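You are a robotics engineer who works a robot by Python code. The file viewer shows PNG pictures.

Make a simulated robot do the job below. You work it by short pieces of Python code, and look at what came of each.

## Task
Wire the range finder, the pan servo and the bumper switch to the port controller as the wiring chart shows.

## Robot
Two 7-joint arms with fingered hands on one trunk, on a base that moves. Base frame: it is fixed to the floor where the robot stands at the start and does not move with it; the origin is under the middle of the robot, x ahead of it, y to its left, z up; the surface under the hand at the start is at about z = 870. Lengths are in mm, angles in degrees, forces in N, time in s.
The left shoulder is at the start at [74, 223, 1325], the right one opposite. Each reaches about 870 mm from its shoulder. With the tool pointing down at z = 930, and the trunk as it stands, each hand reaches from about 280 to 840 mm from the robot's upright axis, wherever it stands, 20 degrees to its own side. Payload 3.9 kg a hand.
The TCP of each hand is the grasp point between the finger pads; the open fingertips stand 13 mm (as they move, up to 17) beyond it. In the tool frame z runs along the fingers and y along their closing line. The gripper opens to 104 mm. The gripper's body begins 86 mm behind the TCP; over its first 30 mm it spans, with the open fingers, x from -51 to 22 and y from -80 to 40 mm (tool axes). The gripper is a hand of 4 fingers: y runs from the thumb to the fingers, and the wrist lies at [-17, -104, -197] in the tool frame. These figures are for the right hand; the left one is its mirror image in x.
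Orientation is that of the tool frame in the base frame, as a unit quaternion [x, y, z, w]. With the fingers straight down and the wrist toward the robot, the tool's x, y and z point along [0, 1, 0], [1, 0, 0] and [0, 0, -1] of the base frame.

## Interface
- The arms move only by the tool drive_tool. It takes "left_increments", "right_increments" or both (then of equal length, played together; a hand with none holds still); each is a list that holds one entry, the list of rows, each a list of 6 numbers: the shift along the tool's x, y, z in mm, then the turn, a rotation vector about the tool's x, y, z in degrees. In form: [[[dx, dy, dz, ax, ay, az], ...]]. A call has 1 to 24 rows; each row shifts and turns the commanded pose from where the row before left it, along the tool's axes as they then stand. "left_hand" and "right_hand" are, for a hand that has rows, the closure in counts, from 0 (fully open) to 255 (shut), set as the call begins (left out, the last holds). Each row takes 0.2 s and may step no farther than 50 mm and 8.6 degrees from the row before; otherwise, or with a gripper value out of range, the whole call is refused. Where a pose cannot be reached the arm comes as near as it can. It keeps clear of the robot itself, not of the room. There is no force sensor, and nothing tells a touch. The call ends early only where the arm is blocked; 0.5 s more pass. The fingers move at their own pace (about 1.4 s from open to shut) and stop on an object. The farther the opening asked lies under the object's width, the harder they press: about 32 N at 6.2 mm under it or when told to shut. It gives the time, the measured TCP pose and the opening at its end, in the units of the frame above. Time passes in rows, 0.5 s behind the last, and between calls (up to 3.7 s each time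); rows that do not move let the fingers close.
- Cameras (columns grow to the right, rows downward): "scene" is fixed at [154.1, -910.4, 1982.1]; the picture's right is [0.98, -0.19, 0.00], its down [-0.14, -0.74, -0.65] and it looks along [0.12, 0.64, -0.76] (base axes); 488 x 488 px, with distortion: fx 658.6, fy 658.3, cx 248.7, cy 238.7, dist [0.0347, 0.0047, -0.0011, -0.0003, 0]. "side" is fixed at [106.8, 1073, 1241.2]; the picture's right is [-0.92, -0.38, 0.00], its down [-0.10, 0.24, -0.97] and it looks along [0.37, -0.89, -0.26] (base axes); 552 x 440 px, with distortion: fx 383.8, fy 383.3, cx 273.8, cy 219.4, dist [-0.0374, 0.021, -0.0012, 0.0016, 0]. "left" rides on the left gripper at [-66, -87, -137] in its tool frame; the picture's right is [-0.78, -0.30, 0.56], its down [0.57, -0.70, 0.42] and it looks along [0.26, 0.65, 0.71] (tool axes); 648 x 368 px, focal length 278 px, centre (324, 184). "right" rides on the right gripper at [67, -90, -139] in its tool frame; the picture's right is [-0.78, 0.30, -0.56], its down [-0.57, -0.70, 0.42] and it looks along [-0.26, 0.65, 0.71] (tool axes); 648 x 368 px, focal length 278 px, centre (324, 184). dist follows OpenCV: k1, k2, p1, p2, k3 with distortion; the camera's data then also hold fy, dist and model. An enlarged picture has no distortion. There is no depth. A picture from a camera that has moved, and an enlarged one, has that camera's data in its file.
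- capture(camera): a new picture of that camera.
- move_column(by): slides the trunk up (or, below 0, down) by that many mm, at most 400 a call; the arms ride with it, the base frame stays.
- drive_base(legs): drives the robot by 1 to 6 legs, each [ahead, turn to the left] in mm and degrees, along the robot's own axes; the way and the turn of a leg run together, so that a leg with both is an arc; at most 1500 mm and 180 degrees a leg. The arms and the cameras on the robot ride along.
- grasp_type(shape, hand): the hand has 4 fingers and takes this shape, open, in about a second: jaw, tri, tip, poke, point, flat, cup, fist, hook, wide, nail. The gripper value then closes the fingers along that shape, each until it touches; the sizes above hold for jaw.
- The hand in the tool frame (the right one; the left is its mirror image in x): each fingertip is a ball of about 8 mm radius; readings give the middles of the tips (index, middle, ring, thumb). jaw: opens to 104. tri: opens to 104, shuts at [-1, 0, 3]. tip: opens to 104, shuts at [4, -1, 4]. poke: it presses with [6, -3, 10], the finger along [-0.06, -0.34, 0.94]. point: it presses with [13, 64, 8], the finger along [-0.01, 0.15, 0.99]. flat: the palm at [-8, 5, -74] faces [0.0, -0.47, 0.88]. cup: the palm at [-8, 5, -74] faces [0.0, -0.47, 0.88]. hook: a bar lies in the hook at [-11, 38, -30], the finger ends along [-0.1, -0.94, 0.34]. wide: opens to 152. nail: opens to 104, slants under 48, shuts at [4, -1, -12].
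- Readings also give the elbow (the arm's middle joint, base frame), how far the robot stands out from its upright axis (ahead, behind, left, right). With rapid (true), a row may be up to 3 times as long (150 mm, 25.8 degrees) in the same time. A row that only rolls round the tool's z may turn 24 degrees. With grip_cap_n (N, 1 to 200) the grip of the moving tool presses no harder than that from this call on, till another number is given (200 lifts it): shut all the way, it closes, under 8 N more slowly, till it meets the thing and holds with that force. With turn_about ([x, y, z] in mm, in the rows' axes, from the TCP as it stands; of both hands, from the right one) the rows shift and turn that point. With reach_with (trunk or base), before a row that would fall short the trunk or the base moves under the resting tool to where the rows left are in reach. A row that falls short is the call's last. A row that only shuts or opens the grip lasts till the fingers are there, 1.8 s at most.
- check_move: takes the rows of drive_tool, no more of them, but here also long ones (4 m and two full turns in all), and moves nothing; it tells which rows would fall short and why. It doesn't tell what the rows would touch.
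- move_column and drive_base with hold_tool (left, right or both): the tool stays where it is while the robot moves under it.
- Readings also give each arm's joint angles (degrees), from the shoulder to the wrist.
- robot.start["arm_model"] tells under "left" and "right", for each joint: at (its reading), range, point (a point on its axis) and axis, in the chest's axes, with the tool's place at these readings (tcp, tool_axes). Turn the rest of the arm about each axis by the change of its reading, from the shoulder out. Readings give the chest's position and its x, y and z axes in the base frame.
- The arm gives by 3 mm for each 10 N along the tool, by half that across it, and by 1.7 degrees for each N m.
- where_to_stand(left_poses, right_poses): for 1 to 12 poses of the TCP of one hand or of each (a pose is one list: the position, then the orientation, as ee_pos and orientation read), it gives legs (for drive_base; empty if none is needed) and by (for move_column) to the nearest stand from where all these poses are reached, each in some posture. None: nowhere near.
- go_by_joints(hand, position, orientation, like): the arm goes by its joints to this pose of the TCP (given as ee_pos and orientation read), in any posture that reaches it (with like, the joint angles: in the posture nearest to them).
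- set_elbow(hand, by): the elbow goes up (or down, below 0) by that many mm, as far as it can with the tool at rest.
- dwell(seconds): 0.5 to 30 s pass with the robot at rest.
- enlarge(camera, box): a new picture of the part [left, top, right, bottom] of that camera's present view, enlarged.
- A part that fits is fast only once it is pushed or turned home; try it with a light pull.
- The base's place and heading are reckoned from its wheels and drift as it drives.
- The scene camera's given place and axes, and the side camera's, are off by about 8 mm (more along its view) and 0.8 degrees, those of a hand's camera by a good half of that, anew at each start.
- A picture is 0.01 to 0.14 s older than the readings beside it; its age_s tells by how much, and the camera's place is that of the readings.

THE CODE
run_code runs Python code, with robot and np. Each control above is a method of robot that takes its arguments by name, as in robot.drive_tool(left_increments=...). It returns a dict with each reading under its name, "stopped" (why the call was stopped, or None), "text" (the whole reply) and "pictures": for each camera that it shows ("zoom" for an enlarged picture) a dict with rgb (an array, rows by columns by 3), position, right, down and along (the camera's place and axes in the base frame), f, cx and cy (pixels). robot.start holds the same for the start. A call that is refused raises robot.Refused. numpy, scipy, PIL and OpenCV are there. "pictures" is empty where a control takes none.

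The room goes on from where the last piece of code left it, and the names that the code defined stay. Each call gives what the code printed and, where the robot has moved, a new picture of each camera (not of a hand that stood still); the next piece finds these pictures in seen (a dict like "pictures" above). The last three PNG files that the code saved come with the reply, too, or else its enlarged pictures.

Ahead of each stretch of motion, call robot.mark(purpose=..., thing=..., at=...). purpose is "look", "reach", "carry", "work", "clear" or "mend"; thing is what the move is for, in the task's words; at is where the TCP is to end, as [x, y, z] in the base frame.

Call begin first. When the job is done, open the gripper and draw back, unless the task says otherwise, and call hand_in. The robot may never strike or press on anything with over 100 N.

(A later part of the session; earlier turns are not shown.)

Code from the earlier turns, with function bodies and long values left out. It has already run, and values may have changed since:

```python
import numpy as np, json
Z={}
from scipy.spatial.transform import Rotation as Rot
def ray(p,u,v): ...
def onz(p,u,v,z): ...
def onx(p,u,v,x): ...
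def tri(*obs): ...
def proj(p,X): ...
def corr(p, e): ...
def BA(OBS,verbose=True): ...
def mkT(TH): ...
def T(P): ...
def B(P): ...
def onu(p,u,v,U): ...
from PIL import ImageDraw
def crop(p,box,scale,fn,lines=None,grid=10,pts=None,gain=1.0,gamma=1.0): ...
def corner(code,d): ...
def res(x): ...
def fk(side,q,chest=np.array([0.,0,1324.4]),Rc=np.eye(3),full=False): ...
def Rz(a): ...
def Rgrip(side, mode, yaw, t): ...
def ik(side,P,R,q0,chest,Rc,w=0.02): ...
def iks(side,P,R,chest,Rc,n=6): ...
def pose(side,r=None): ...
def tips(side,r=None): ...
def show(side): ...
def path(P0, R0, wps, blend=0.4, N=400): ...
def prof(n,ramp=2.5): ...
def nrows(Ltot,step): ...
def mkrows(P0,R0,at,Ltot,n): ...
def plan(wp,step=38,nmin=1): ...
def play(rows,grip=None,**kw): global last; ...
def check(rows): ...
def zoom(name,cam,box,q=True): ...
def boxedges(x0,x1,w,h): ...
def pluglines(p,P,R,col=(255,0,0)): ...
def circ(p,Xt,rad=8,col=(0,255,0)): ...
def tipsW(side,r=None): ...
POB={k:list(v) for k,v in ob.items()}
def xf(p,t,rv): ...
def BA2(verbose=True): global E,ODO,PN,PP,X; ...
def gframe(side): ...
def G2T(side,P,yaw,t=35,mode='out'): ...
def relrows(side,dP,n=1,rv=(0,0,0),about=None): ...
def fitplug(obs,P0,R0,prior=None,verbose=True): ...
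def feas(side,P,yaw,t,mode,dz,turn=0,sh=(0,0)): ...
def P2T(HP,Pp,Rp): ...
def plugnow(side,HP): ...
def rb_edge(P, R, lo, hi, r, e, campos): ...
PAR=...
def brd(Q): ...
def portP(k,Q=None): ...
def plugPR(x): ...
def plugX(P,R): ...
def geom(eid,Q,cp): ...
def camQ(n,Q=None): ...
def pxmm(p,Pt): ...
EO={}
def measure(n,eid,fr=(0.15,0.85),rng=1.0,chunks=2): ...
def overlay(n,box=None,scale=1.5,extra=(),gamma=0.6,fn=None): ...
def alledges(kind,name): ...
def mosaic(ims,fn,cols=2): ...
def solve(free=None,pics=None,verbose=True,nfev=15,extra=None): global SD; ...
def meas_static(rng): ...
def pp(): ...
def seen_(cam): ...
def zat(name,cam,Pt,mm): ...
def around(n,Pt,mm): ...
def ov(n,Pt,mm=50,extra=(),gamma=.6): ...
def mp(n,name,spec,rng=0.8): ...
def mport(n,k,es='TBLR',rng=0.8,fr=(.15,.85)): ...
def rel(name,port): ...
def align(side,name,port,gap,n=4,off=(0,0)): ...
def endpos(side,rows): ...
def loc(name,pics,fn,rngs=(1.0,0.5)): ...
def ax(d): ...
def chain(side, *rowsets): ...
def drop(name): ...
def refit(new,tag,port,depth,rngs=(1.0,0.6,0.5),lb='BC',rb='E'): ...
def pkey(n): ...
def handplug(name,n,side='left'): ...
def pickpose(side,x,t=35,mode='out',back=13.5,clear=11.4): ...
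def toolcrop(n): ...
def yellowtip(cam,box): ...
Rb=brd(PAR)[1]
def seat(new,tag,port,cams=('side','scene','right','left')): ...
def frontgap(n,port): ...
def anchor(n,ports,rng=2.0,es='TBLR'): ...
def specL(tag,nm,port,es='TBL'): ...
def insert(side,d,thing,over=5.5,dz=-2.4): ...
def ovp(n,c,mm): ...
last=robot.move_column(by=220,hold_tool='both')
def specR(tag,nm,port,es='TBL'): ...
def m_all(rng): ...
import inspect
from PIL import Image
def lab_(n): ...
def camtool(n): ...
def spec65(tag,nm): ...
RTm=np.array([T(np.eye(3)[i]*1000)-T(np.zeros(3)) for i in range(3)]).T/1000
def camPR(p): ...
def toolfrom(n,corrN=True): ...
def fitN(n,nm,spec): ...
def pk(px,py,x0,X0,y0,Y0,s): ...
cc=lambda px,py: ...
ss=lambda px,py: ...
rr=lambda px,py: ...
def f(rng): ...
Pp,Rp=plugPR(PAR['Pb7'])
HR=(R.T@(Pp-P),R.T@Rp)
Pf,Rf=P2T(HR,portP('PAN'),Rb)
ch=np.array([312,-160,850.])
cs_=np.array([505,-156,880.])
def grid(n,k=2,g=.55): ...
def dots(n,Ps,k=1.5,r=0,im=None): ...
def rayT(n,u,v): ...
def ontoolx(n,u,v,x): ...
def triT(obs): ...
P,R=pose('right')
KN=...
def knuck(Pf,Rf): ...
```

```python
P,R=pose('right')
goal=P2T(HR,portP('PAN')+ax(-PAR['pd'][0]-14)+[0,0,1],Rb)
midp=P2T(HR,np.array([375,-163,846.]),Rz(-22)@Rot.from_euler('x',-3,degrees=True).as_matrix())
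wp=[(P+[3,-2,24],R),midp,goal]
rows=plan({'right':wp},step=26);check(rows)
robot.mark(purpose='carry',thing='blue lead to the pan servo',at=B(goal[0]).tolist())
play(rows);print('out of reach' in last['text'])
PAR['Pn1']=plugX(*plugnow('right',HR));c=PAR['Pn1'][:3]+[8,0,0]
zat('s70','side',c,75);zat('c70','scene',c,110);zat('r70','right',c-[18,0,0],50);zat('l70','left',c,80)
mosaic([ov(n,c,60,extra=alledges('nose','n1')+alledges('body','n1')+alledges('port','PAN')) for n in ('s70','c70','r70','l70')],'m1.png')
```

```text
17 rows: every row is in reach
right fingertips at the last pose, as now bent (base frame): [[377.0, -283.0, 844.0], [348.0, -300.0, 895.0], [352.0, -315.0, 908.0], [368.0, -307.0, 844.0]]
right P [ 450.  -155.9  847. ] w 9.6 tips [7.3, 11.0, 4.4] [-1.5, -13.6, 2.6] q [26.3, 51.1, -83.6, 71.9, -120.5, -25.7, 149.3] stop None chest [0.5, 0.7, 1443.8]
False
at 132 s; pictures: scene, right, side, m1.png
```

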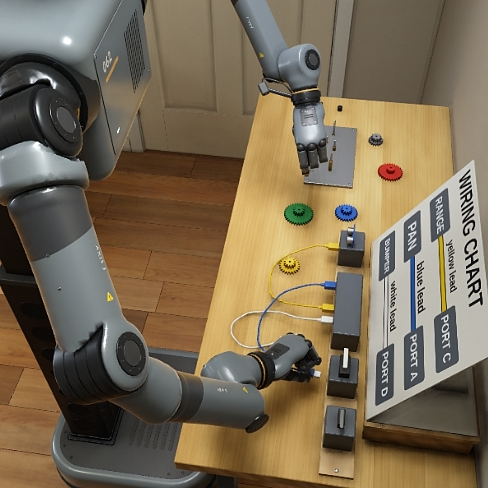

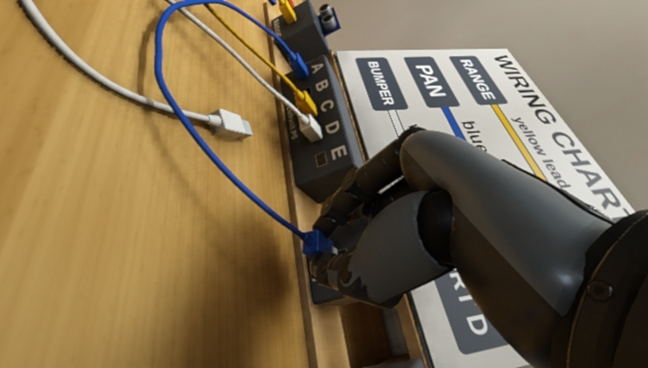

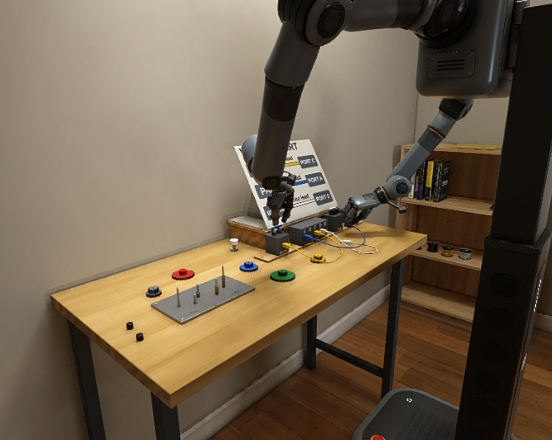

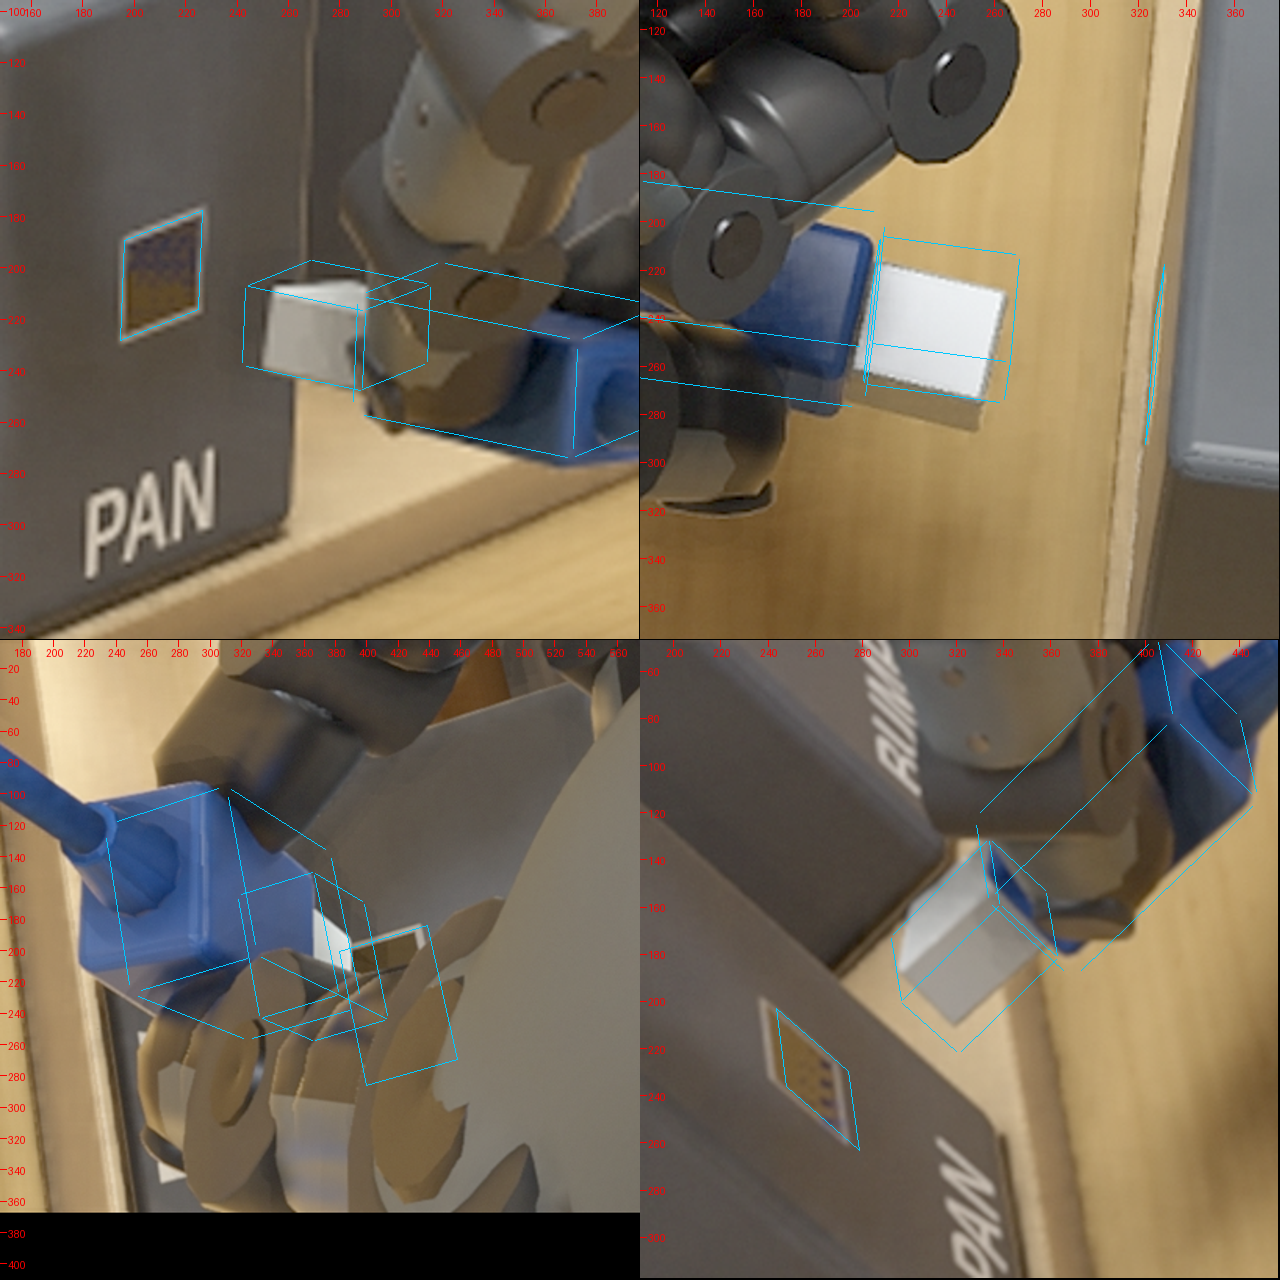

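```python
print([ (j['range']) for j in robot.start['arm_model']['right']['joints']] if 'joints' in robot.start['arm_model']['right'] else robot.start['arm_model']['right'])
cc=lambda px,py:pk(px,py,120,659,120,30,2.40)
ss=lambda px,py:pk(px,py,160,31,100,11,2.57)
ll=lambda px,py:pk(px,py,200,675,60,672,2.356)
rr=lambda px,py:pk(px,py,180,22,20,668,1.565)
anchor('l70',['PAN'],2.0,'TBLR');print(PAR[('N',pkey('l70'))])
POB['n1']=[('c70','nRLT',*cc(876,261)),('c70','nFLT',*cc(1006,292)),('c70','nFRT',*cc(982,400)),('c70','nFRB',*cc(976,432)),('c70','nRRT',*cc(853,368)),
('s70','nFLT',*ss(272,295)),('s70','nFLB',*ss(260,368)),('s70','bRLB',*ss(566,466)),
('l70','nFLB',*ll(955,1026)),('l70','nFLT',*ll(898,970)),('l70','nFRT',*ll(905,925)),('l70','bRLB',*ll(1253,800)),
('r70','bRLT',*rr(202,781)),('r70','bRLB',*rr(80,805)),('r70','bRRB',*rr(80,970)),('r70','bFLT',*rr(313,872))]
solve(['Pn1'],pics={'c70','s70','r70','l70'});del POB['n1'];print(PAR['Pn1'])
loc('n1',['s70','c70','r70','l70'],specR('70','n1','PAN','TBL'),(1.0,0.6,0.5));print(PAR['Pn1']);d,a=rel('n1','PAN')
mosaic([ov(n,c,60,extra=alledges('nose','n1')+alledges('body','n1')+alledges('port','PAN')) for n in ('s70','c70','r70','l70')],'m1.png')
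```

```text
{'at': [7.35, 14.33, -9.54, 142.34, 6.66, -110.37, 19.62], 'range': [[-66.0, 170.0], [-23.0, 147.0], [-147.0, 147.0], [2.0, 144.0], [-164.0, 164.0], [-115.0, 115.0], [-172.0, 172.0]], 'point': [[69.8, -153.5, 0.1], [72.5, -223.0, 0.2], [83.6, -244.3, -83.1], [138.6, -288.0, -275.3], [218.0, -253.4, -202.6], [349.4, -238.4, -2.6], [382.5, -238.4, -46.5]], 'axis': [[0.0, -0.9553, 0.2955], [-0.9918, -0.0378, -0.1224], [0.1279, -0.245, -0.961], [0.1706, -0.9491, 0.2647], [0.4957, 0.3148, 0.8094], [0.2682, -0.9419, 0.2021], [0.6019, 0.0, -0.7986]], 'slides': [False, False, False, False, False, False, False], 'tcp': [453.8, -221.6, -199.1], 'tool_axes': [[0.0, 1.0, 0.0], [1.0, 0.0, 0.0001], [0.0001, 0.0, -1.0]]}
[-0.1  0.2 -0.4  0.1  0.  -0. ]
med res 0.5 n 40 outliers [(('n1', 'l70', 'nFRT'), [1.0, -3.4]), (('n1', 'r70', 'bFLT'), [3.1, -0.0]), (('n1', 's70', 'bRLB'), [0.3, 3.2])]
[ 459.5 -156.   837.5   -7.1   -1.2    6.6]
med res 0.44 n 55 outliers []
sd [0.06, 0.05, 0.05, 0.31, 0.18, 0.45]
[ 459.8 -156.2  837.7   -7.7    0.7    7.9]
tip-port [-14.88, -1.7, -2.43] ypr [-7.24, 0.67, 7.88]
at 132 s; pictures: m1.png
```

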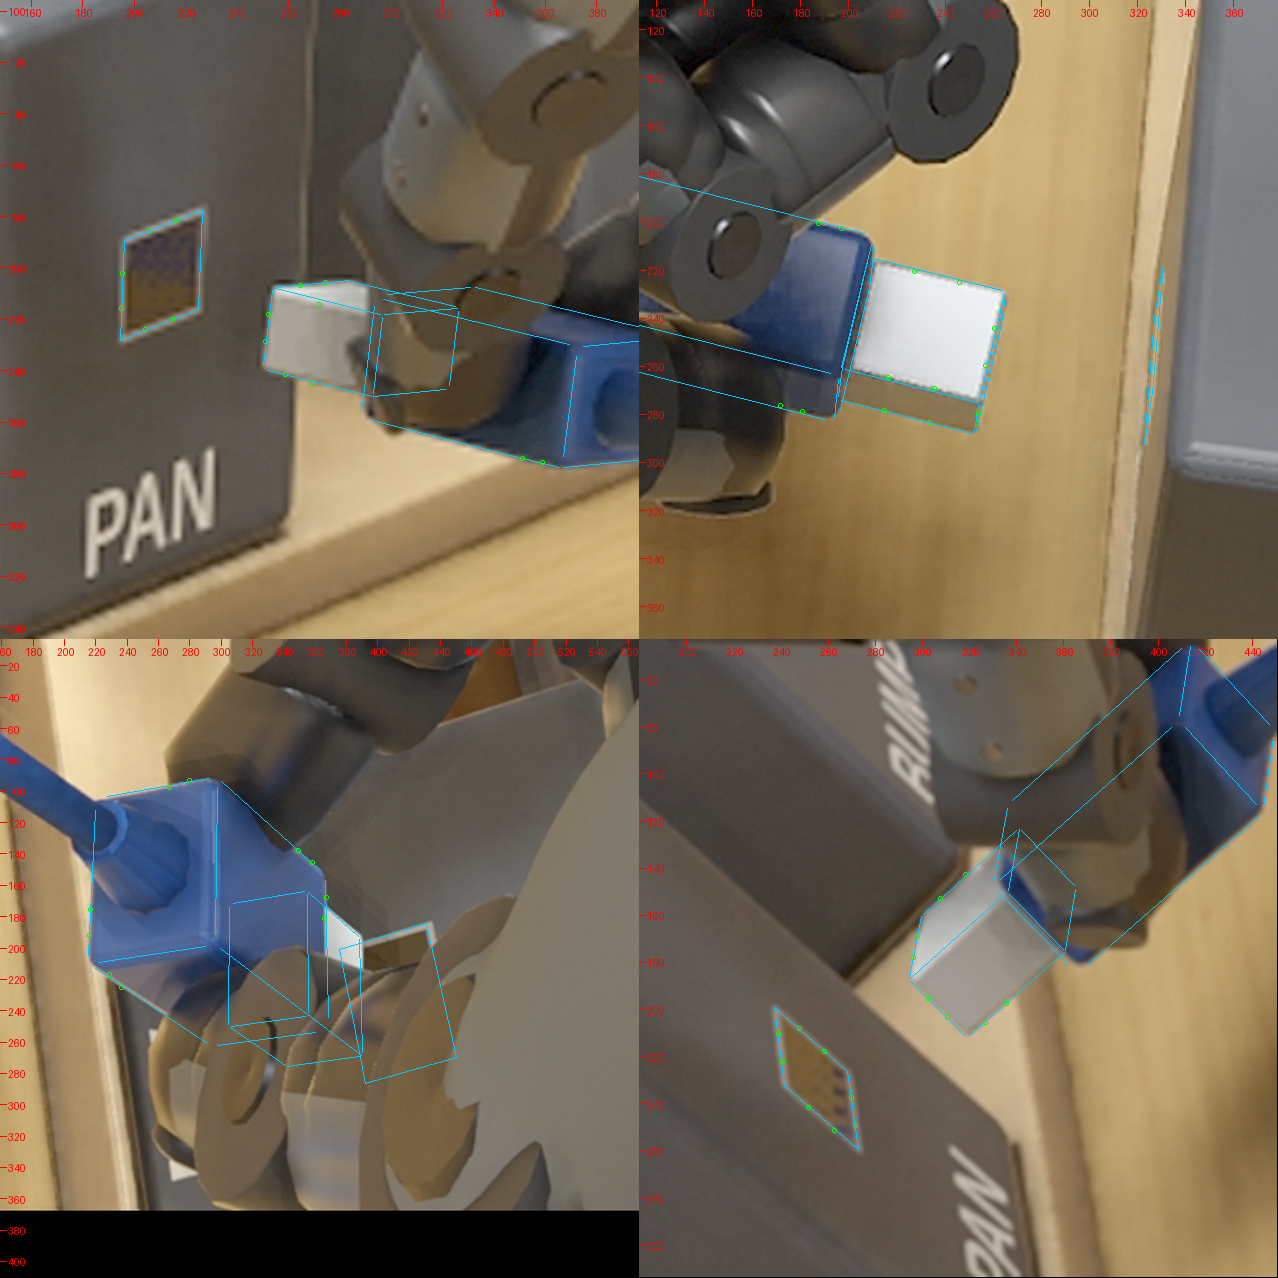

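```python
P,R=pose('right');Pp,Rp=plugPR(PAR['Pn1']);HR=(R.T@(Pp-P),R.T@Rp)
Pf,Rf=P2T(HR,portP('PAN'),Rb);knuck(Pf,Rf);print(Pf+tips('right')[[0,3]]@Rf.T)
rows,pred=align('right','n1','PAN',2.5,n=4)
ext=(Rf.T@ax(21)).tolist()+[0,0,0]
check({'right':list(rows)+[ext]})
```

```text
ringPIP front [ 501.9 -149.2  899.1] low [ 488.6 -149.7  890. ] lowest past the face 890.0
ringDIP front [ 487.6 -172.7  899.9] low [ 474.3 -173.2  890.8] lowest past the face 899.5
ringMCP front [ 478.  -141.2  938.9] low [ 470.2 -144.   933.3] lowest past the face None
midPIP front [ 489.1 -132.8  883.7] low [ 475.8 -133.3  874.6] lowest past the face 882.1
[[ 477.1 -143.1  844.1]
 [ 476.4 -169.2  845. ]]
5 rows: every row is in reach
right fingertips at the last pose, as now bent (base frame): [[407.0, -293.0, 844.0], [380.0, -305.0, 903.0], [388.0, -317.0, 918.0], [398.0, -319.0, 845.0]]
at 132 s; pictures: scene, side
```

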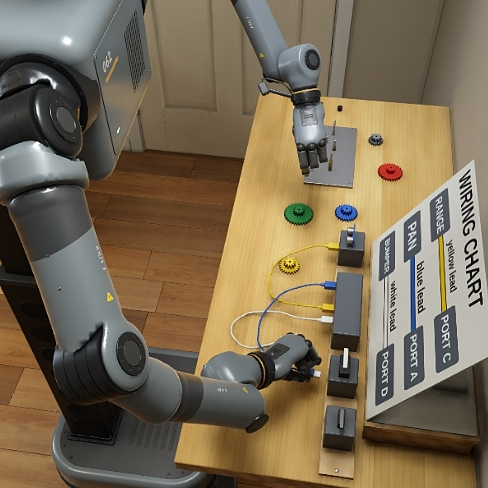

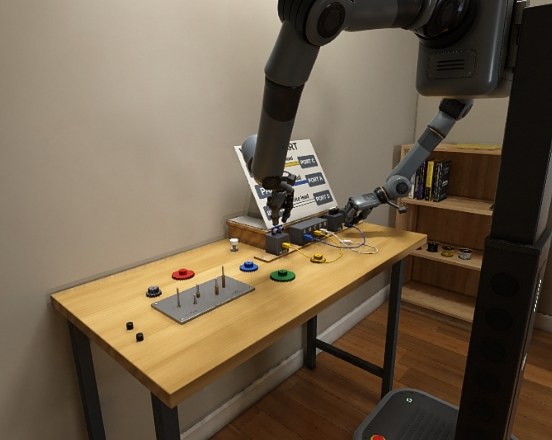

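```python
robot.mark(purpose='carry',thing='blue lead to the pan servo',at=B(endpos('right',rows)[0] if isinstance(endpos('right',rows),tuple) else endpos('right',rows)).tolist())
play({'right':rows});print('out of reach' in last['text'])
PAR['Pn2']=np.array(pred);c=PAR['Pn2'][:3]+[6,0,0]
zat('s71','side',c,75);zat('c71','scene',c,110);zat('r71','right',c-[18,0,0],50);zat('l71','left',c,80)
anchor('l71',['PAN'],2.0,'TL')
mosaic([ov(n,c,50,extra=alledges('nose','n2')+alledges('body','n2')+alledges('port','PAN')) for n in ('s71','c71','r71','l71')],'m1.png')
```

```text
right P [ 461.2 -153.8  849.1] w 9.6 tips [7.3, 11.0, 4.4] [-1.5, -13.6, 2.6] q [33.1, 51.8, -87.9, 73.2, -124.1, -18.7, 148.7] stop None chest [1.0, 0.6, 1443.8]
False
at 133 s; pictures: scene, right, side, m1.png
```

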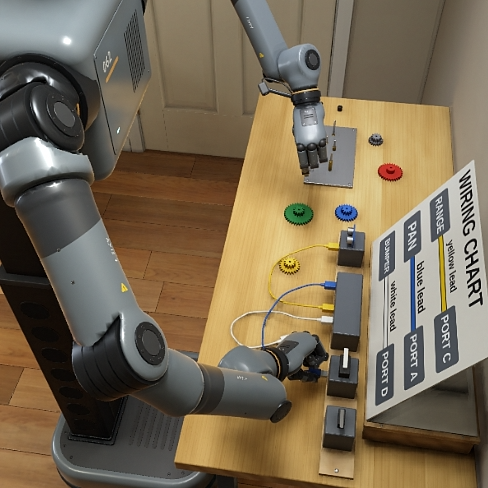

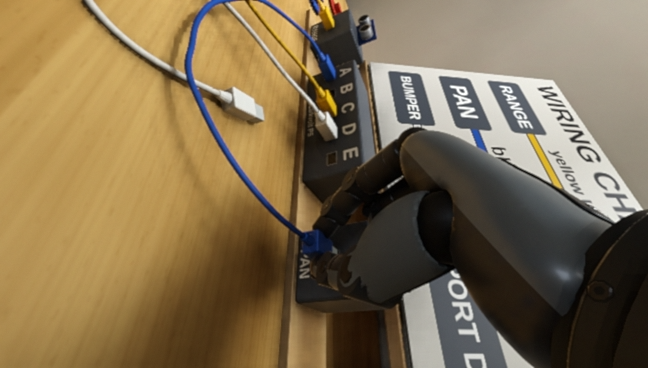

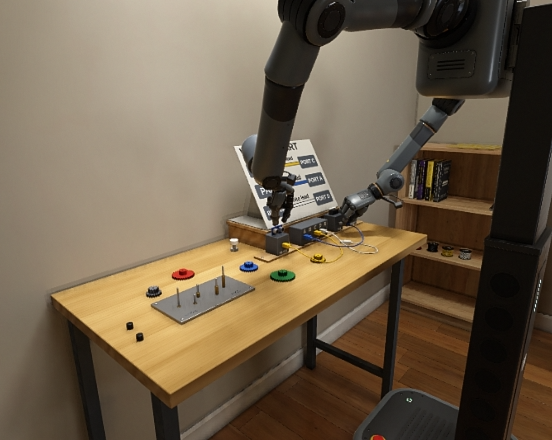

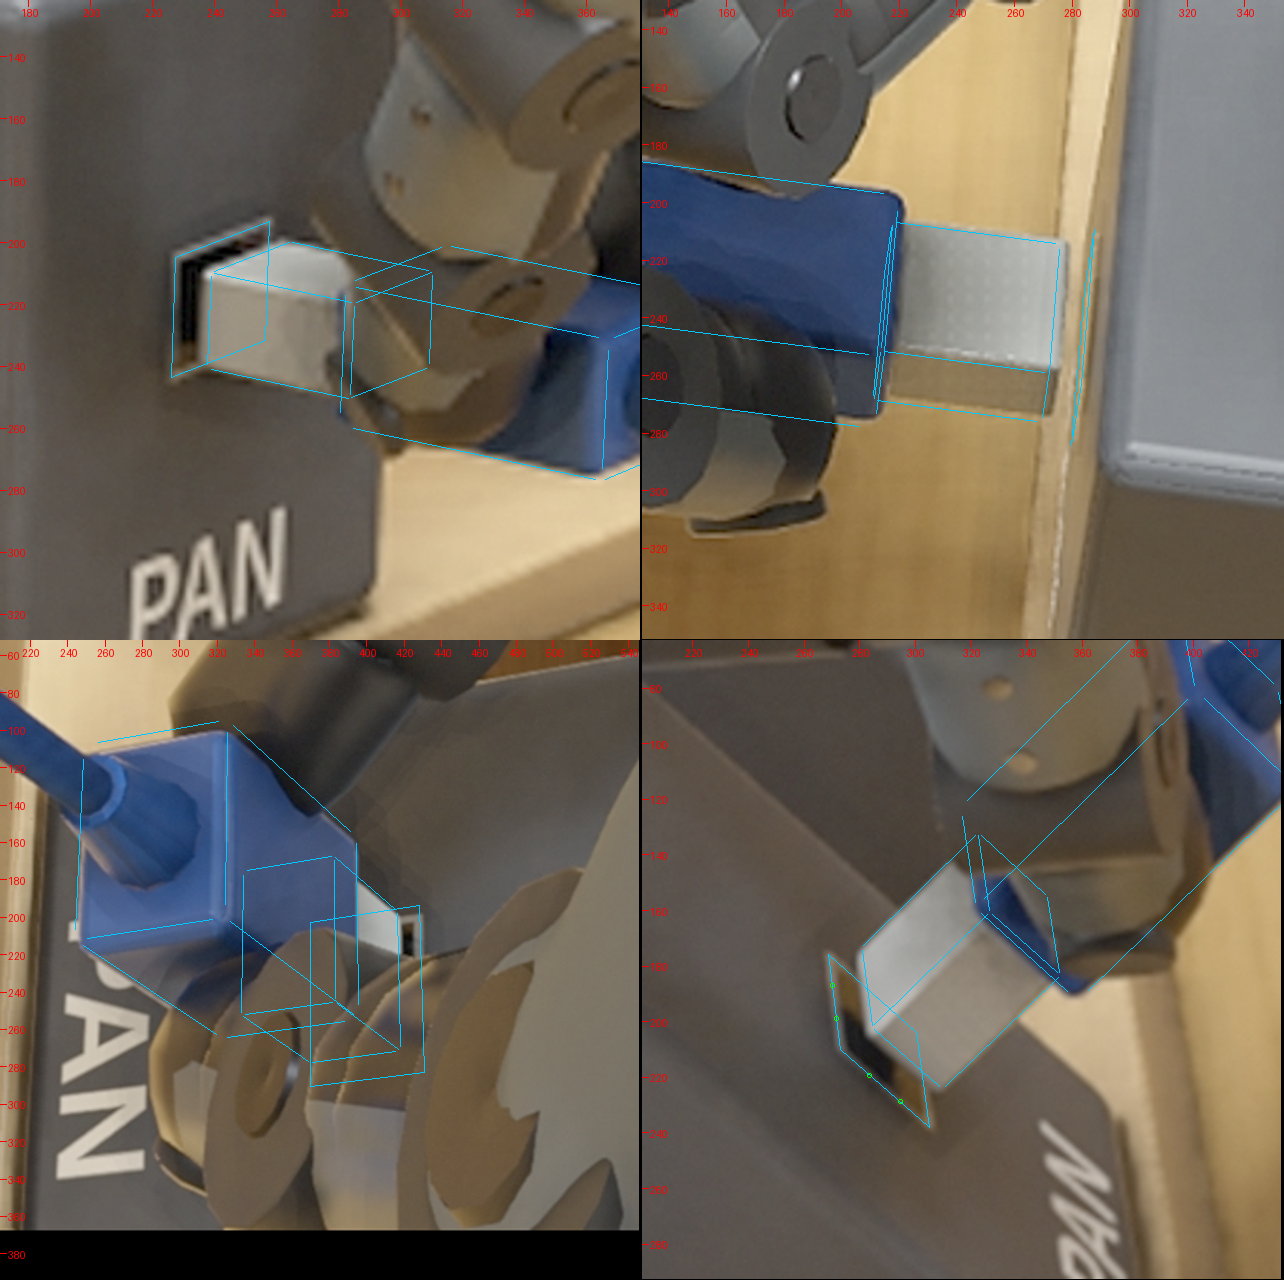

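```python
PAR['Pn2'][0]+=0.5
loc('n2',['s71','c71','r71','l71'],specR('71','n2','PAN','TL'),(1.1,0.7,0.5));print(PAR['Pn2']);d,a=rel('n2','PAN')
mosaic([ov(n,c,50,extra=alledges('nose','n2')+alledges('body','n2')+alledges('port','PAN')) for n in ('s71','c71','r71','l71')],'m1.png')
```

```text
med res 0.61 n 50 outliers [(('r71', ('body', 'n2', 'KL')), [3.7, -0.5])]
sd [0.05, 0.05, 0.05, 0.28, 0.19, 0.52]
[ 472.7 -155.8  840.1    0.1    0.1    0.1]
tip-port [-1.85, 0.45, 0.13] ypr [0.51, 0.07, 0.15]
at 133 s; pictures: m1.png
```

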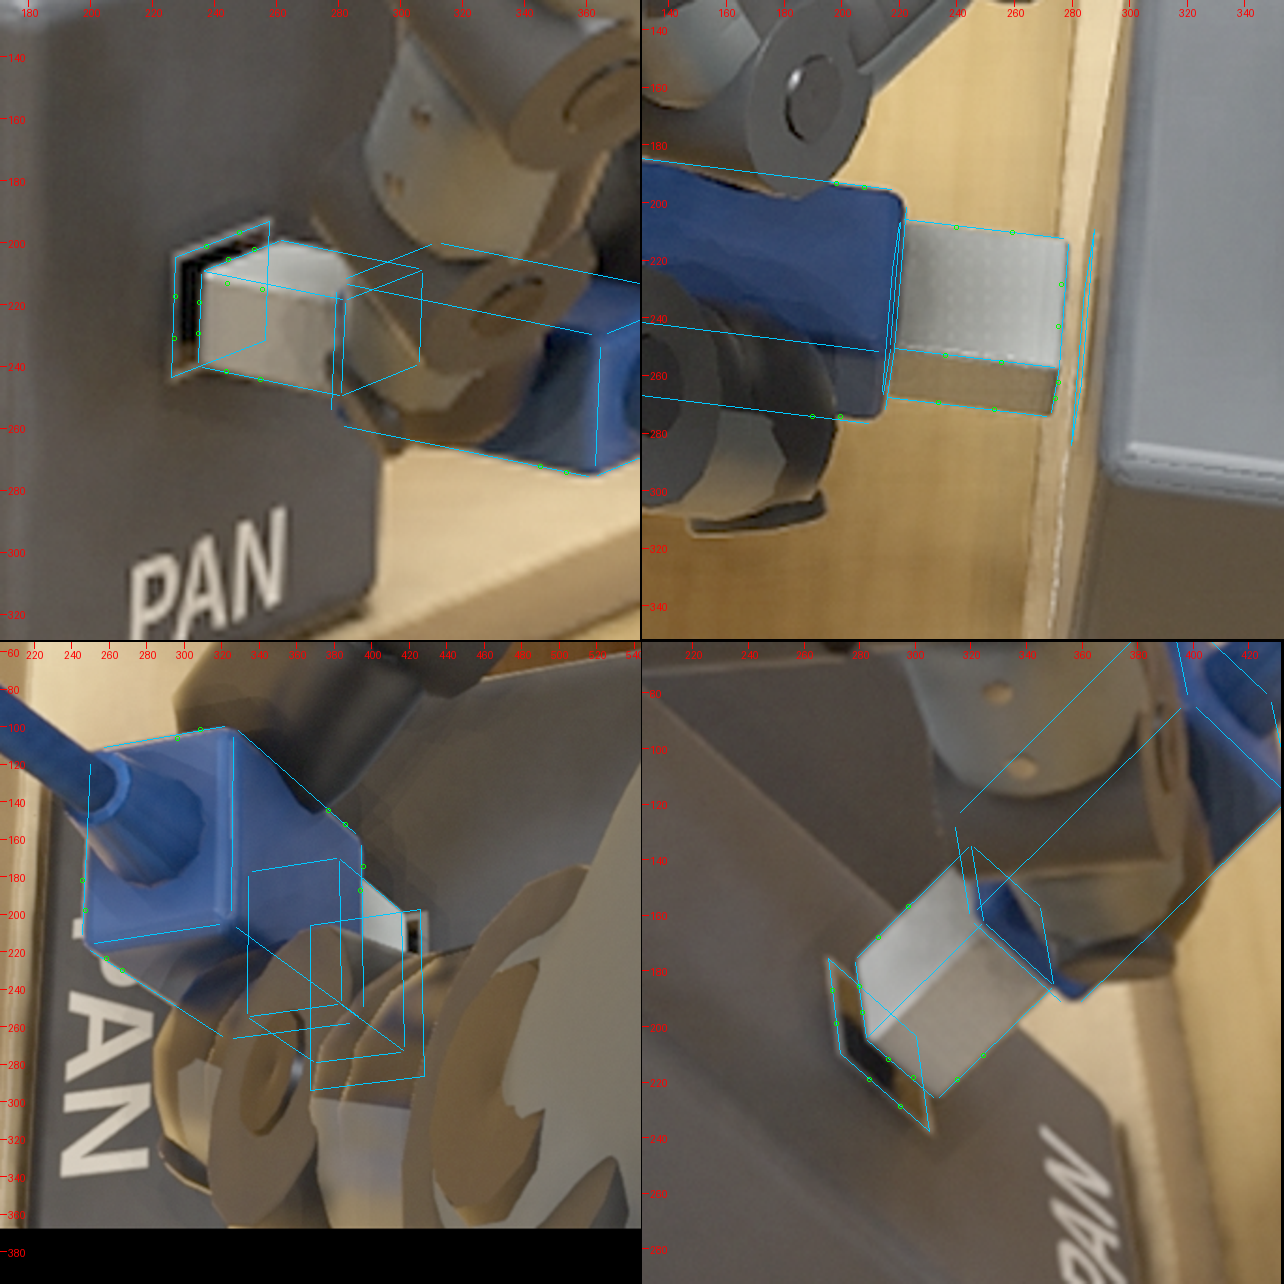

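```python
ok=insert('right',d,'blue plug into the pan servo',over=5.0,dz=-1.8);print(ok,'out of reach' in last['text'])
seat('n3','72','PAN');frontgap('c72','PAN')
```

```text
right P [ 468.8 -156.6  848.5] w 9.2 tips [7.7, 10.4, 3.8] [-1.5, -13.6, 2.6] q [34.7, 51.0, -89.2, 71.8, -124.6, -19.0, 150.7] stop None chest [-0.7, -0.1, 1443.5]
lag 2.1957227542991395
right P [ 473.3 -156.9  849.1] w 8.6 tips [7.3, 9.5, 3.0] [-3.0, -12.7, 2.2] q [36.0, 50.2, -90.4, 70.4, -125.0, -19.4, 152.7] stop None chest [-2.7, 1.0, 1444.6]
depth by hand 10.365443145065512 [12.2 -2.9  0. ]
True False
c72 PAN gap [[-0.3, -0.19, -0.25]]
at 135 s; pictures: scene, right, side, m1.png
```

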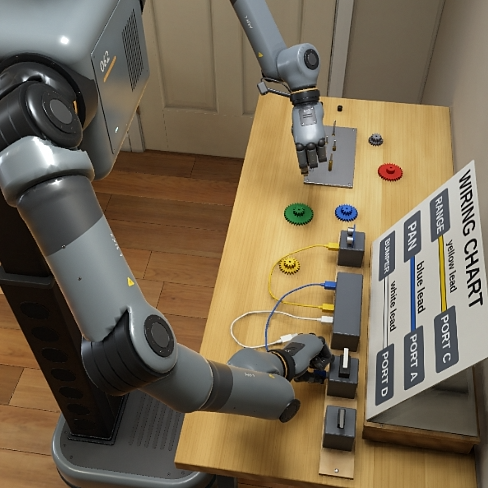

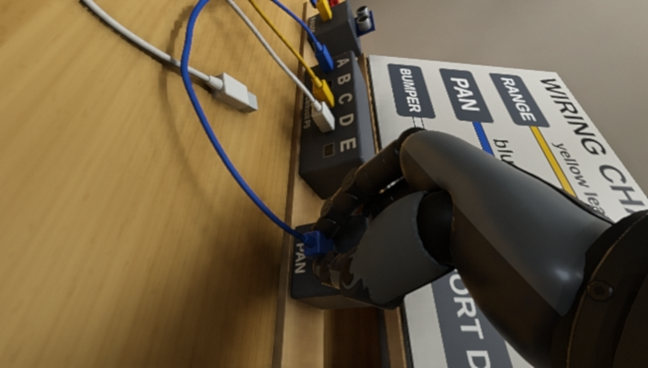

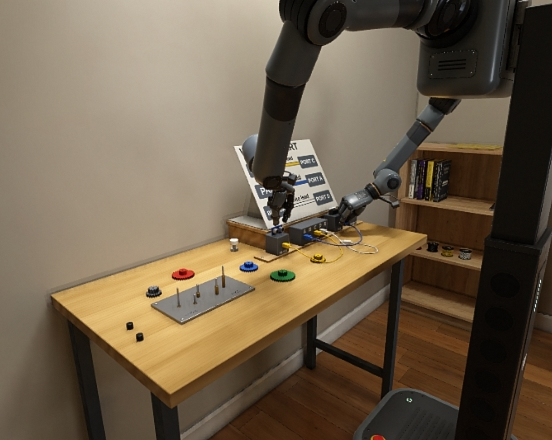

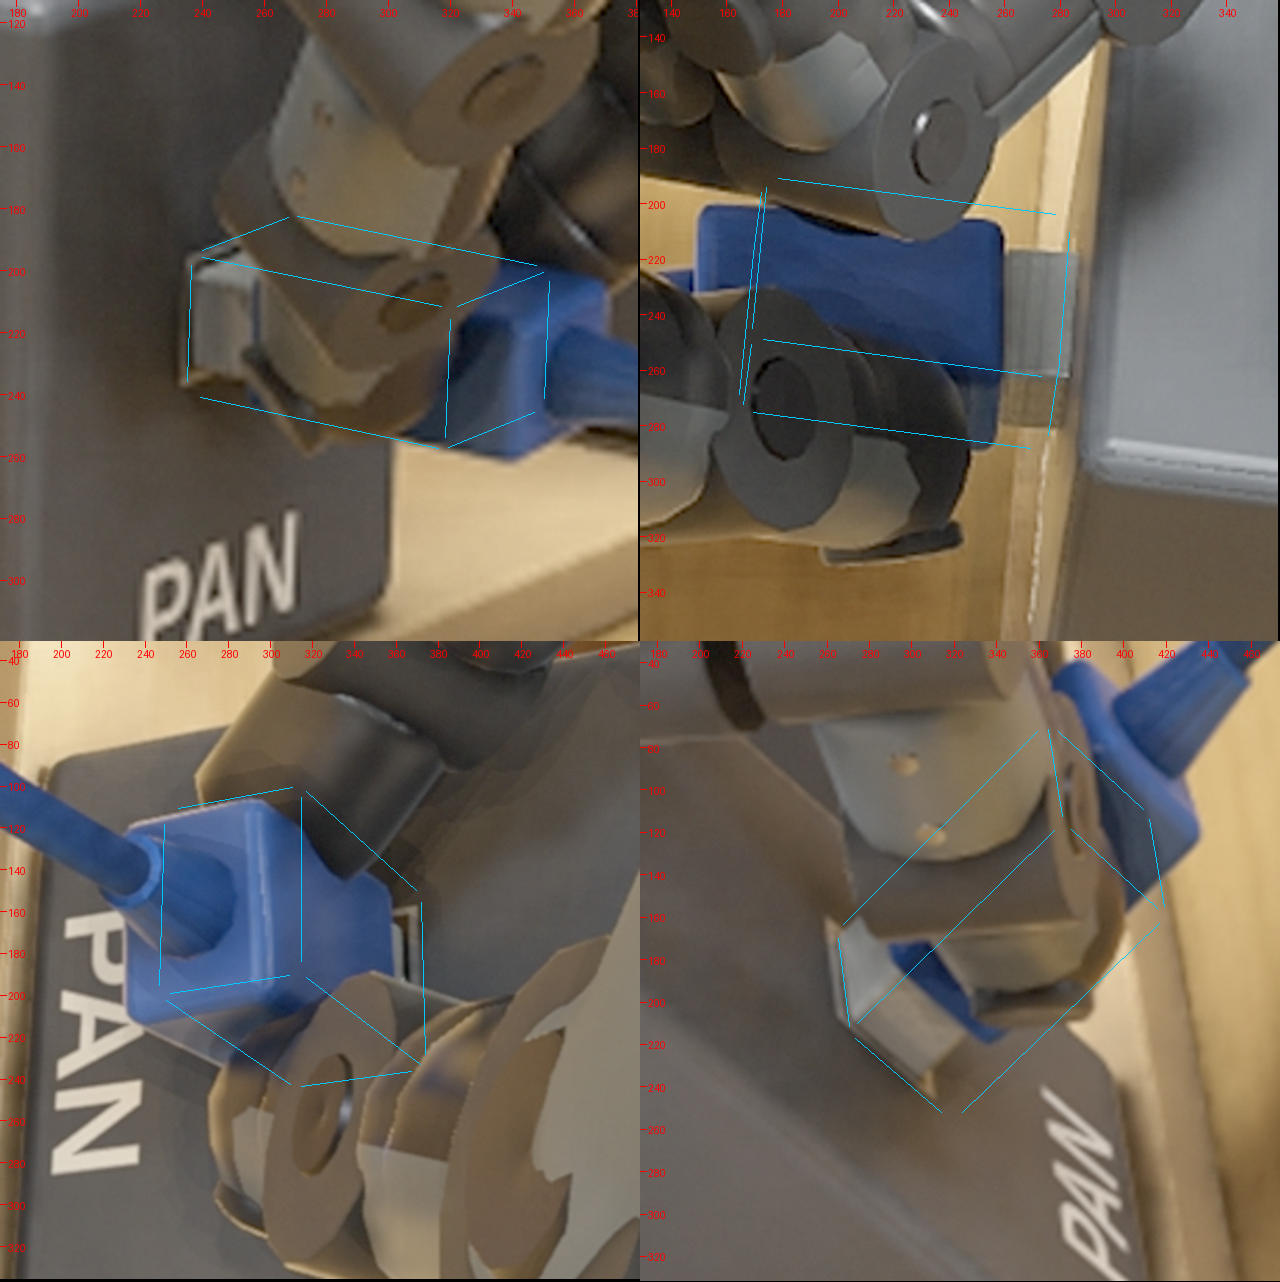

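```python
cc=lambda px,py:pk(px,py,140,671,140,38,2.775)
ss=lambda px,py:pk(px,py,180,17,120,23,3.095)
rr=lambda px,py:pk(px,py,180,20,40,660,2.09)
ll=lambda px,py:pk(px,py,180,659,40,663,2.118)
anchor('l72',['PAN'],2.0,'TL')
PAR['Pn3']=plugX(portP('PAN')+ax(-5.3)+[0,-0.8,0],Rz(6))
POB['n3']=[('c72','bFLT',*cc(1006,222)),('c72','bFRT',*cc(1000,385)),('c72','bFRB',*cc(994,451)),('c72','bRLT',*cc(699,203)),
('s72','bRLB',*ss(512,462)),('s72','bRRT',*ss(608,280)),('l72','bRLB',*ll(1203,840)),('l72','bFLB',*ll(990,1046)),
('r72','bRLT',*rr(264,797)),('r72','bRLB',*rr(125,822)),('r72','bRRB',*rr(126,1020)),('r72','bFLT',*rr(392,883))]
solve(['Pn3'],pics={'c72','s72','r72','l72'});del POB['n3'];print(PAR['Pn3'])
def f(rng):
    mp('c72','n3','bFT bFR bLT:.85,.97 bKT:.55,.9 nLT:.05,.35 nRT:.05,.35 nRB:.05,.35',rng);mp('s72','n3','bLB:.03,.25 bKB nLB:.1,.3 nLT:.1,.3',rng)
    mp('r72','n3','bKL:.1,.9 bKB:.05,.4 bRB:.05,.3 bLT:.75,.98 bFT:.65,.95',rng);mp('l72','n3','bLB:.03,.25 nLB:.1,.35',rng)
loc('n3',['s72','c72','r72','l72'],f,(0.8,0.5));print(PAR['Pn3']);d,a=rel('n3','PAN')
c=portP('PAN')+[-8,0,0]
mosaic([ov(n,c,50,extra=alledges('nose','n3')+alledges('body','n3')+alledges('port','PAN')) for n in ('s72','c72','r72','l72')],'m1.png')
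Pp,Rp=plugPR(PAR['Pn3']);print((tipsW('right')[[0,3]]-Pp)@Rp)
P,R=pose('right');print(Rot.from_matrix(R@toolfrom('r71',False)[1].T).as_rotvec(degrees=True));knuck(P,R)
```

```text
med res 0.64 n 28 outliers [(('n3', 'l72', 'bRLB'), [4.5, 1.5]), (('l72', ('port', 'PAN', 'L')), [-0.4, 8.6]), (('n3', 'r72', 'bFLT'), [4.2, 0.7])]
[ 482.5 -157.6  840.8    3.3   -3.2    0.2]
med res 0.48 n 37 outliers [(('l72', ('port', 'PAN', 'L')), [-0.4, 8.6]), (('l72', ('body', 'n3', 'LB')), [5.9, -4.7]), (('r72', ('body', 'n3', 'KL')), [-0.6, -5.4])]
sd [0.07, 0.08, 0.1, 0.32, 0.27, 0.8]
[ 483.  -157.7  840.8    1.4   -4.1   -0.8]
tip-port [8.41, -1.04, 1.72] ypr [1.8, -4.1, -0.78]
[[-10.7  12.5   5. ]
 [ -9.4 -11.9   5.9]]
[ 0.1  0.4 -0.1]
ringPIP front [ 498.1 -150.   898.8] low [ 484.8 -150.5  889.8] lowest past the face 897.2
ringDIP front [ 483.9 -173.6  899.7] low [ 470.5 -174.   890.7] lowest past the face None
ringMCP front [ 474.5 -142.   938.8] low [ 466.8 -144.8  933.2] lowest past the face None
midPIP front [ 485.1 -133.6  883.5] low [ 471.8 -134.1  874.5] lowest past the face None
at 135 s; pictures: m1.png
```

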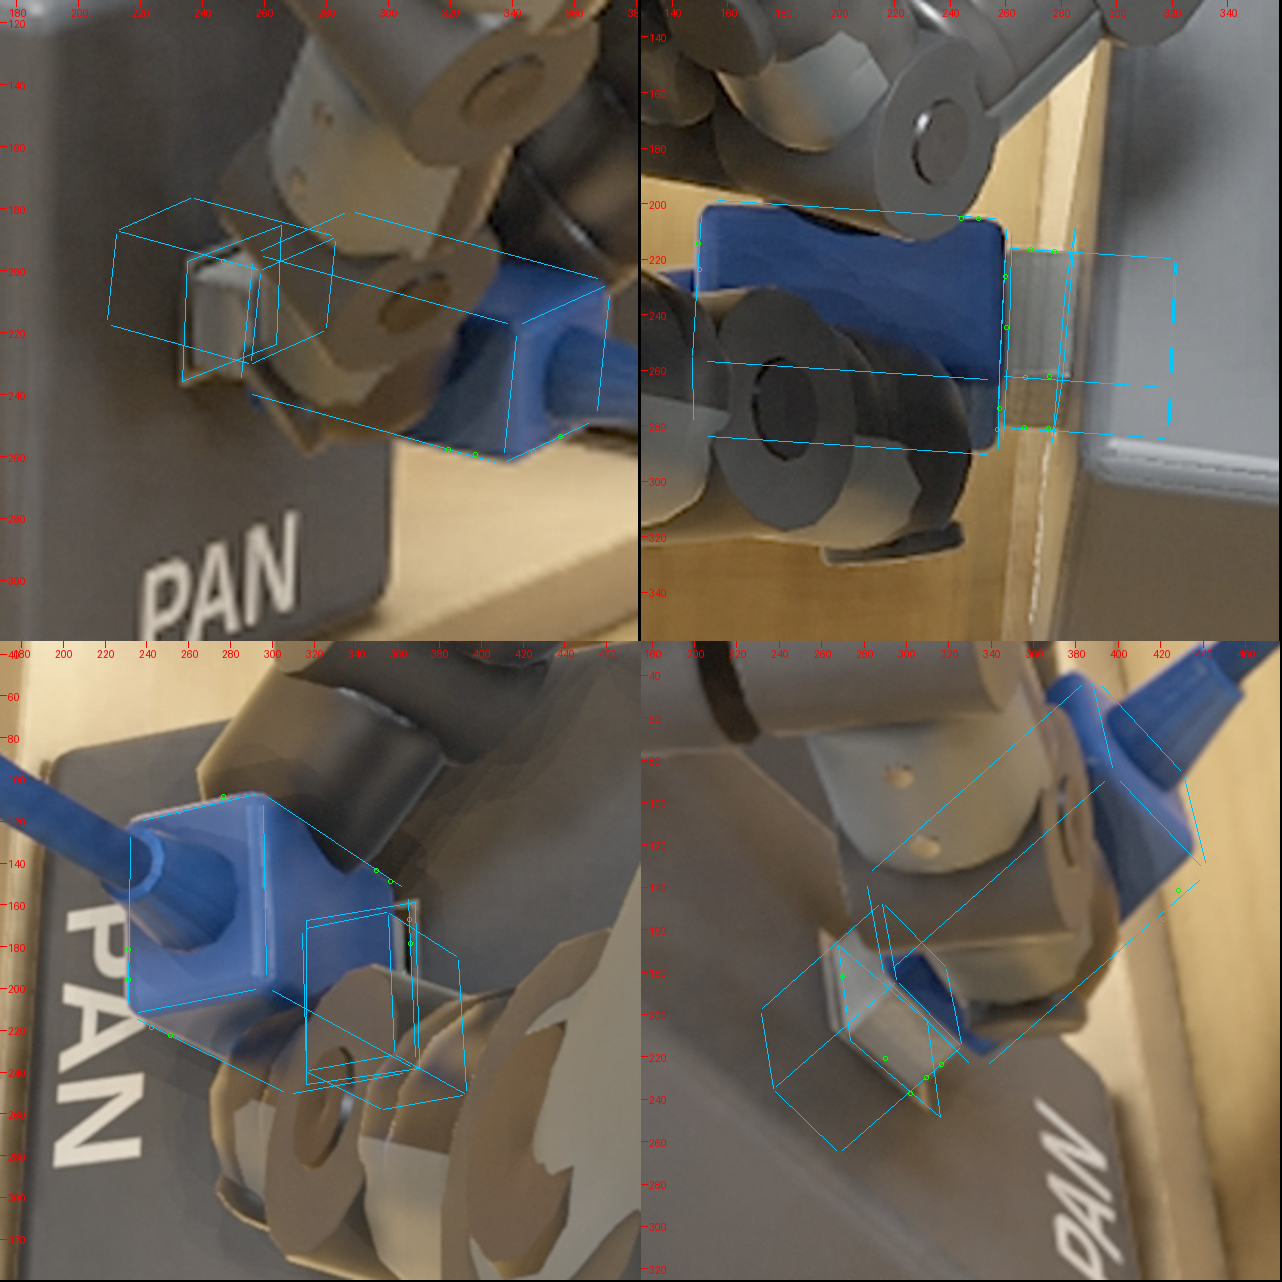

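```python
print({k:v for k,v in last.items() if k not in('pictures','text')})
print(last['text'][:1500])
for key in [k for k in EO if k[0] in('l72','r72')]: del EO[key]
PAR['Pn3']=np.array([482.6,-157.4,840.4,3.5,-2,0])
def f(rng):
    mp('c72','n3','bFT bFR bLT:.85,.97 bKT:.55,.9 nLT:.05,.35 nRT:.05,.35 nRB:.05,.35',rng);mp('s72','n3','bLB:.03,.25 bKB:.5,.95 nLB:.1,.3 nLT:.1,.3 bKT:.1,.4 bKR:.6,.9',rng)
loc('n3',['s72','c72'],f,(0.8,0.5));print(PAR['Pn3'],PAR['pdim']);d,a=rel('n3','PAN')
mosaic([ov(n,c,40,extra=alledges('nose','n3')+alledges('body','n3')+alledges('port','PAN')) for n in ('s72','c72')],'m1.png')
```

```text
{'stopped': None, 't': 135.3, 'left_ee_pos': [474.9, 140.6, 965.0], 'left_orientation': [0.994, -0.062, 0.077, 0.044], 'left_width': 18.0, 'left_shape': 'tip', 'left_fingertips': [[-8.2, 14.7, 4.8], [10.9, -4.2, -45.6], [30.1, -6.7, -53.7], [0.0, -17.0, 2.7]], 'left_joint angles': [27.6, 83.9, -83.8, 98.9, -15.7, 23.0, 44.2], 'left_elbow': [304.9, 423.3, 1404.6], 'right_ee_pos': [394.9, -304.5, 849.1], 'right_orientation': [0.318, 0.907, 0.014, 0.276], 'right_width': 8.6, 'right_shape': 'tip', 'right_fingertips': [[7.3, 9.5, 3.0], [-11.5, -1.7, -58.2], [-29.3, -4.2, -63.6], [-3.0, -12.7, 2.2]], 'right_joint angles': [36.0, 50.2, -90.4, 70.4, -125.0, -19.4, 152.7], 'right_elbow': [85.4, -466.9, 1288.2], "right joints allow a turn about the tool's z of": [170.0, -70.0], 'trunk travel left (down, up)': [-897.0, 43.0], 'robot x, y, heading': [0.8, -0.7, -19.2], 'stands out': [499.0, 242.0, 567.0, 480.0], 'chest position': [-2.7, 1.0, 1444.6], 'chest axes': [[0.9436, -0.331, 0.0023], [0.331, 0.9436, -0.0001], [-0.0022, 0.0008, 1.0]]}
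t: 135.3
left_ee_pos: [474.9, 140.6, 965.0]
left_orientation: [0.994, -0.062, 0.077, 0.044]
left_width: 18.0
left_shape: tip
left_fingertips: [[-8.2, 14.7, 4.8], [10.9, -4.2, -45.6], [30.1, -6.7, -53.7], [0.0, -17.0, 2.7]]
left_joint angles: [27.6, 83.9, -83.8, 98.9, -15.7, 23.0, 44.2]
left_elbow: [304.9, 423.3, 1404.6]
right_ee_pos: [394.9, -304.5, 849.1]
right_orientation: [0.318, 0.907, 0.014, 0.276]
right_width: 8.6
right_shape: tip
right_fingertips: [[7.3, 9.5, 3.0], [-11.5, -1.7, -58.2], [-29.3, -4.2, -63.6], [-3.0, -12.7, 2.2]]
right_joint angles: [36.0, 50.2, -90.4, 70.4, -125.0, -19.4, 152.7]
right_elbow: [85.4, -466.9, 1288.2]
right joints allow a turn about the tool's z of: [170.0, -70.0]
trunk travel left (down, up): [-897.0, 43.0]
robot x, y, heading: [0.8, -0.7, -19.2]
stands out: [499.0, 242.0, 567.0, 480.0]
chest position: [-2.7, 1.0, 1444.6]
chest axes: [[0.9436, -0.331, 0.0023], [0.331, 0.9436, -0.0001], [-0.0022, 0.0008, 1.0]]
med res 0.56 n 26 outliers []
sd [0.05, 0.09, 0.11, 0.43, 0.28, 1.4]
[ 482.5 -157.2  839.8    3.2   -0.4   -3.7] [13.6  9.8]
tip-port [7.93, -0.15, -0.07] ypr [3.68, -0.43, -3.74]
at 135 s; pictures: m1.png
```

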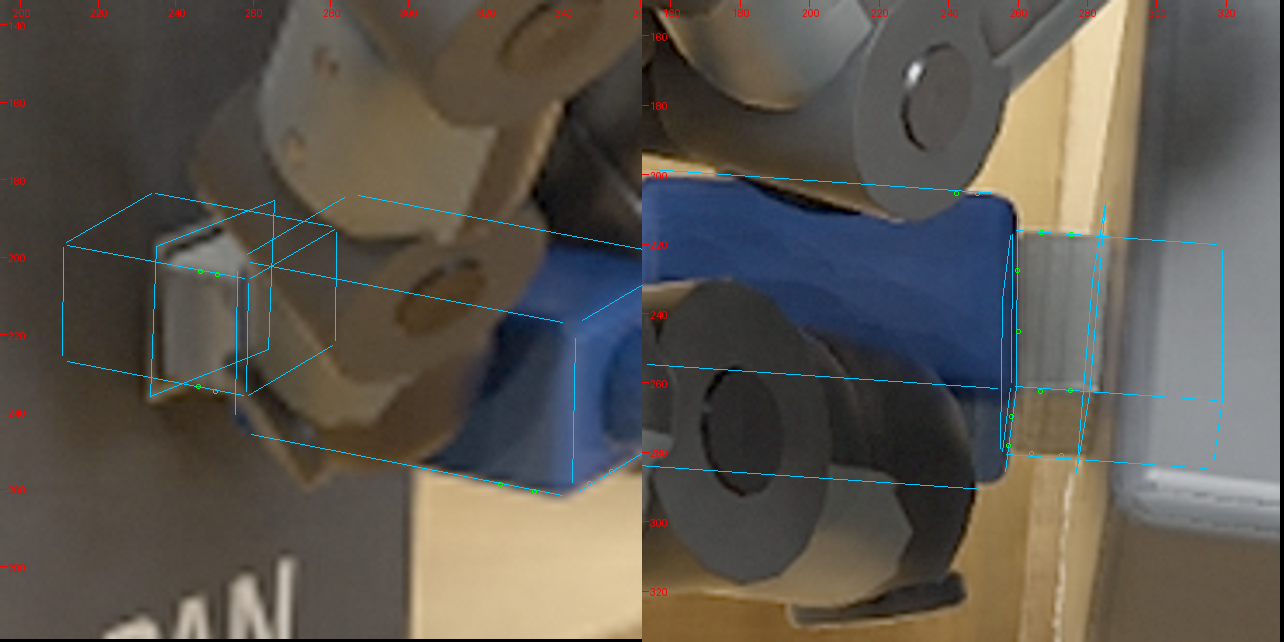

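```python
P0=pose('right')[0]
robot.mark(purpose='work',thing='blue plug into the pan servo',at=B(P0+ax(4.9)).tolist())
rows=chain('right',[],(Rb@[0,2.3,0],2),(Rb@[3.0,0.2,0],3))
play({'right':rows});print(Rb.T@(pose('right')[0]-P0))
seat('n4','73','PAN');frontgap('c73','PAN')
```

```text
right P [ 477.3 -156.2  848.5] w 8.6 tips [7.3, 9.5, 3.0] [-3.0, -12.7, 2.2] q [36.6, 49.9, -90.6, 70.1, -125.0, -19.0, 153.0] stop None chest [-0.8, 0.4, 1444.3]
[ 3.9  0.7 -0.6]
c73 PAN gap [[0.35, 0.51, 0.61], [0.18, 0.34, 0.23]]
at 137 s; pictures: scene, right, side, m1.png
```

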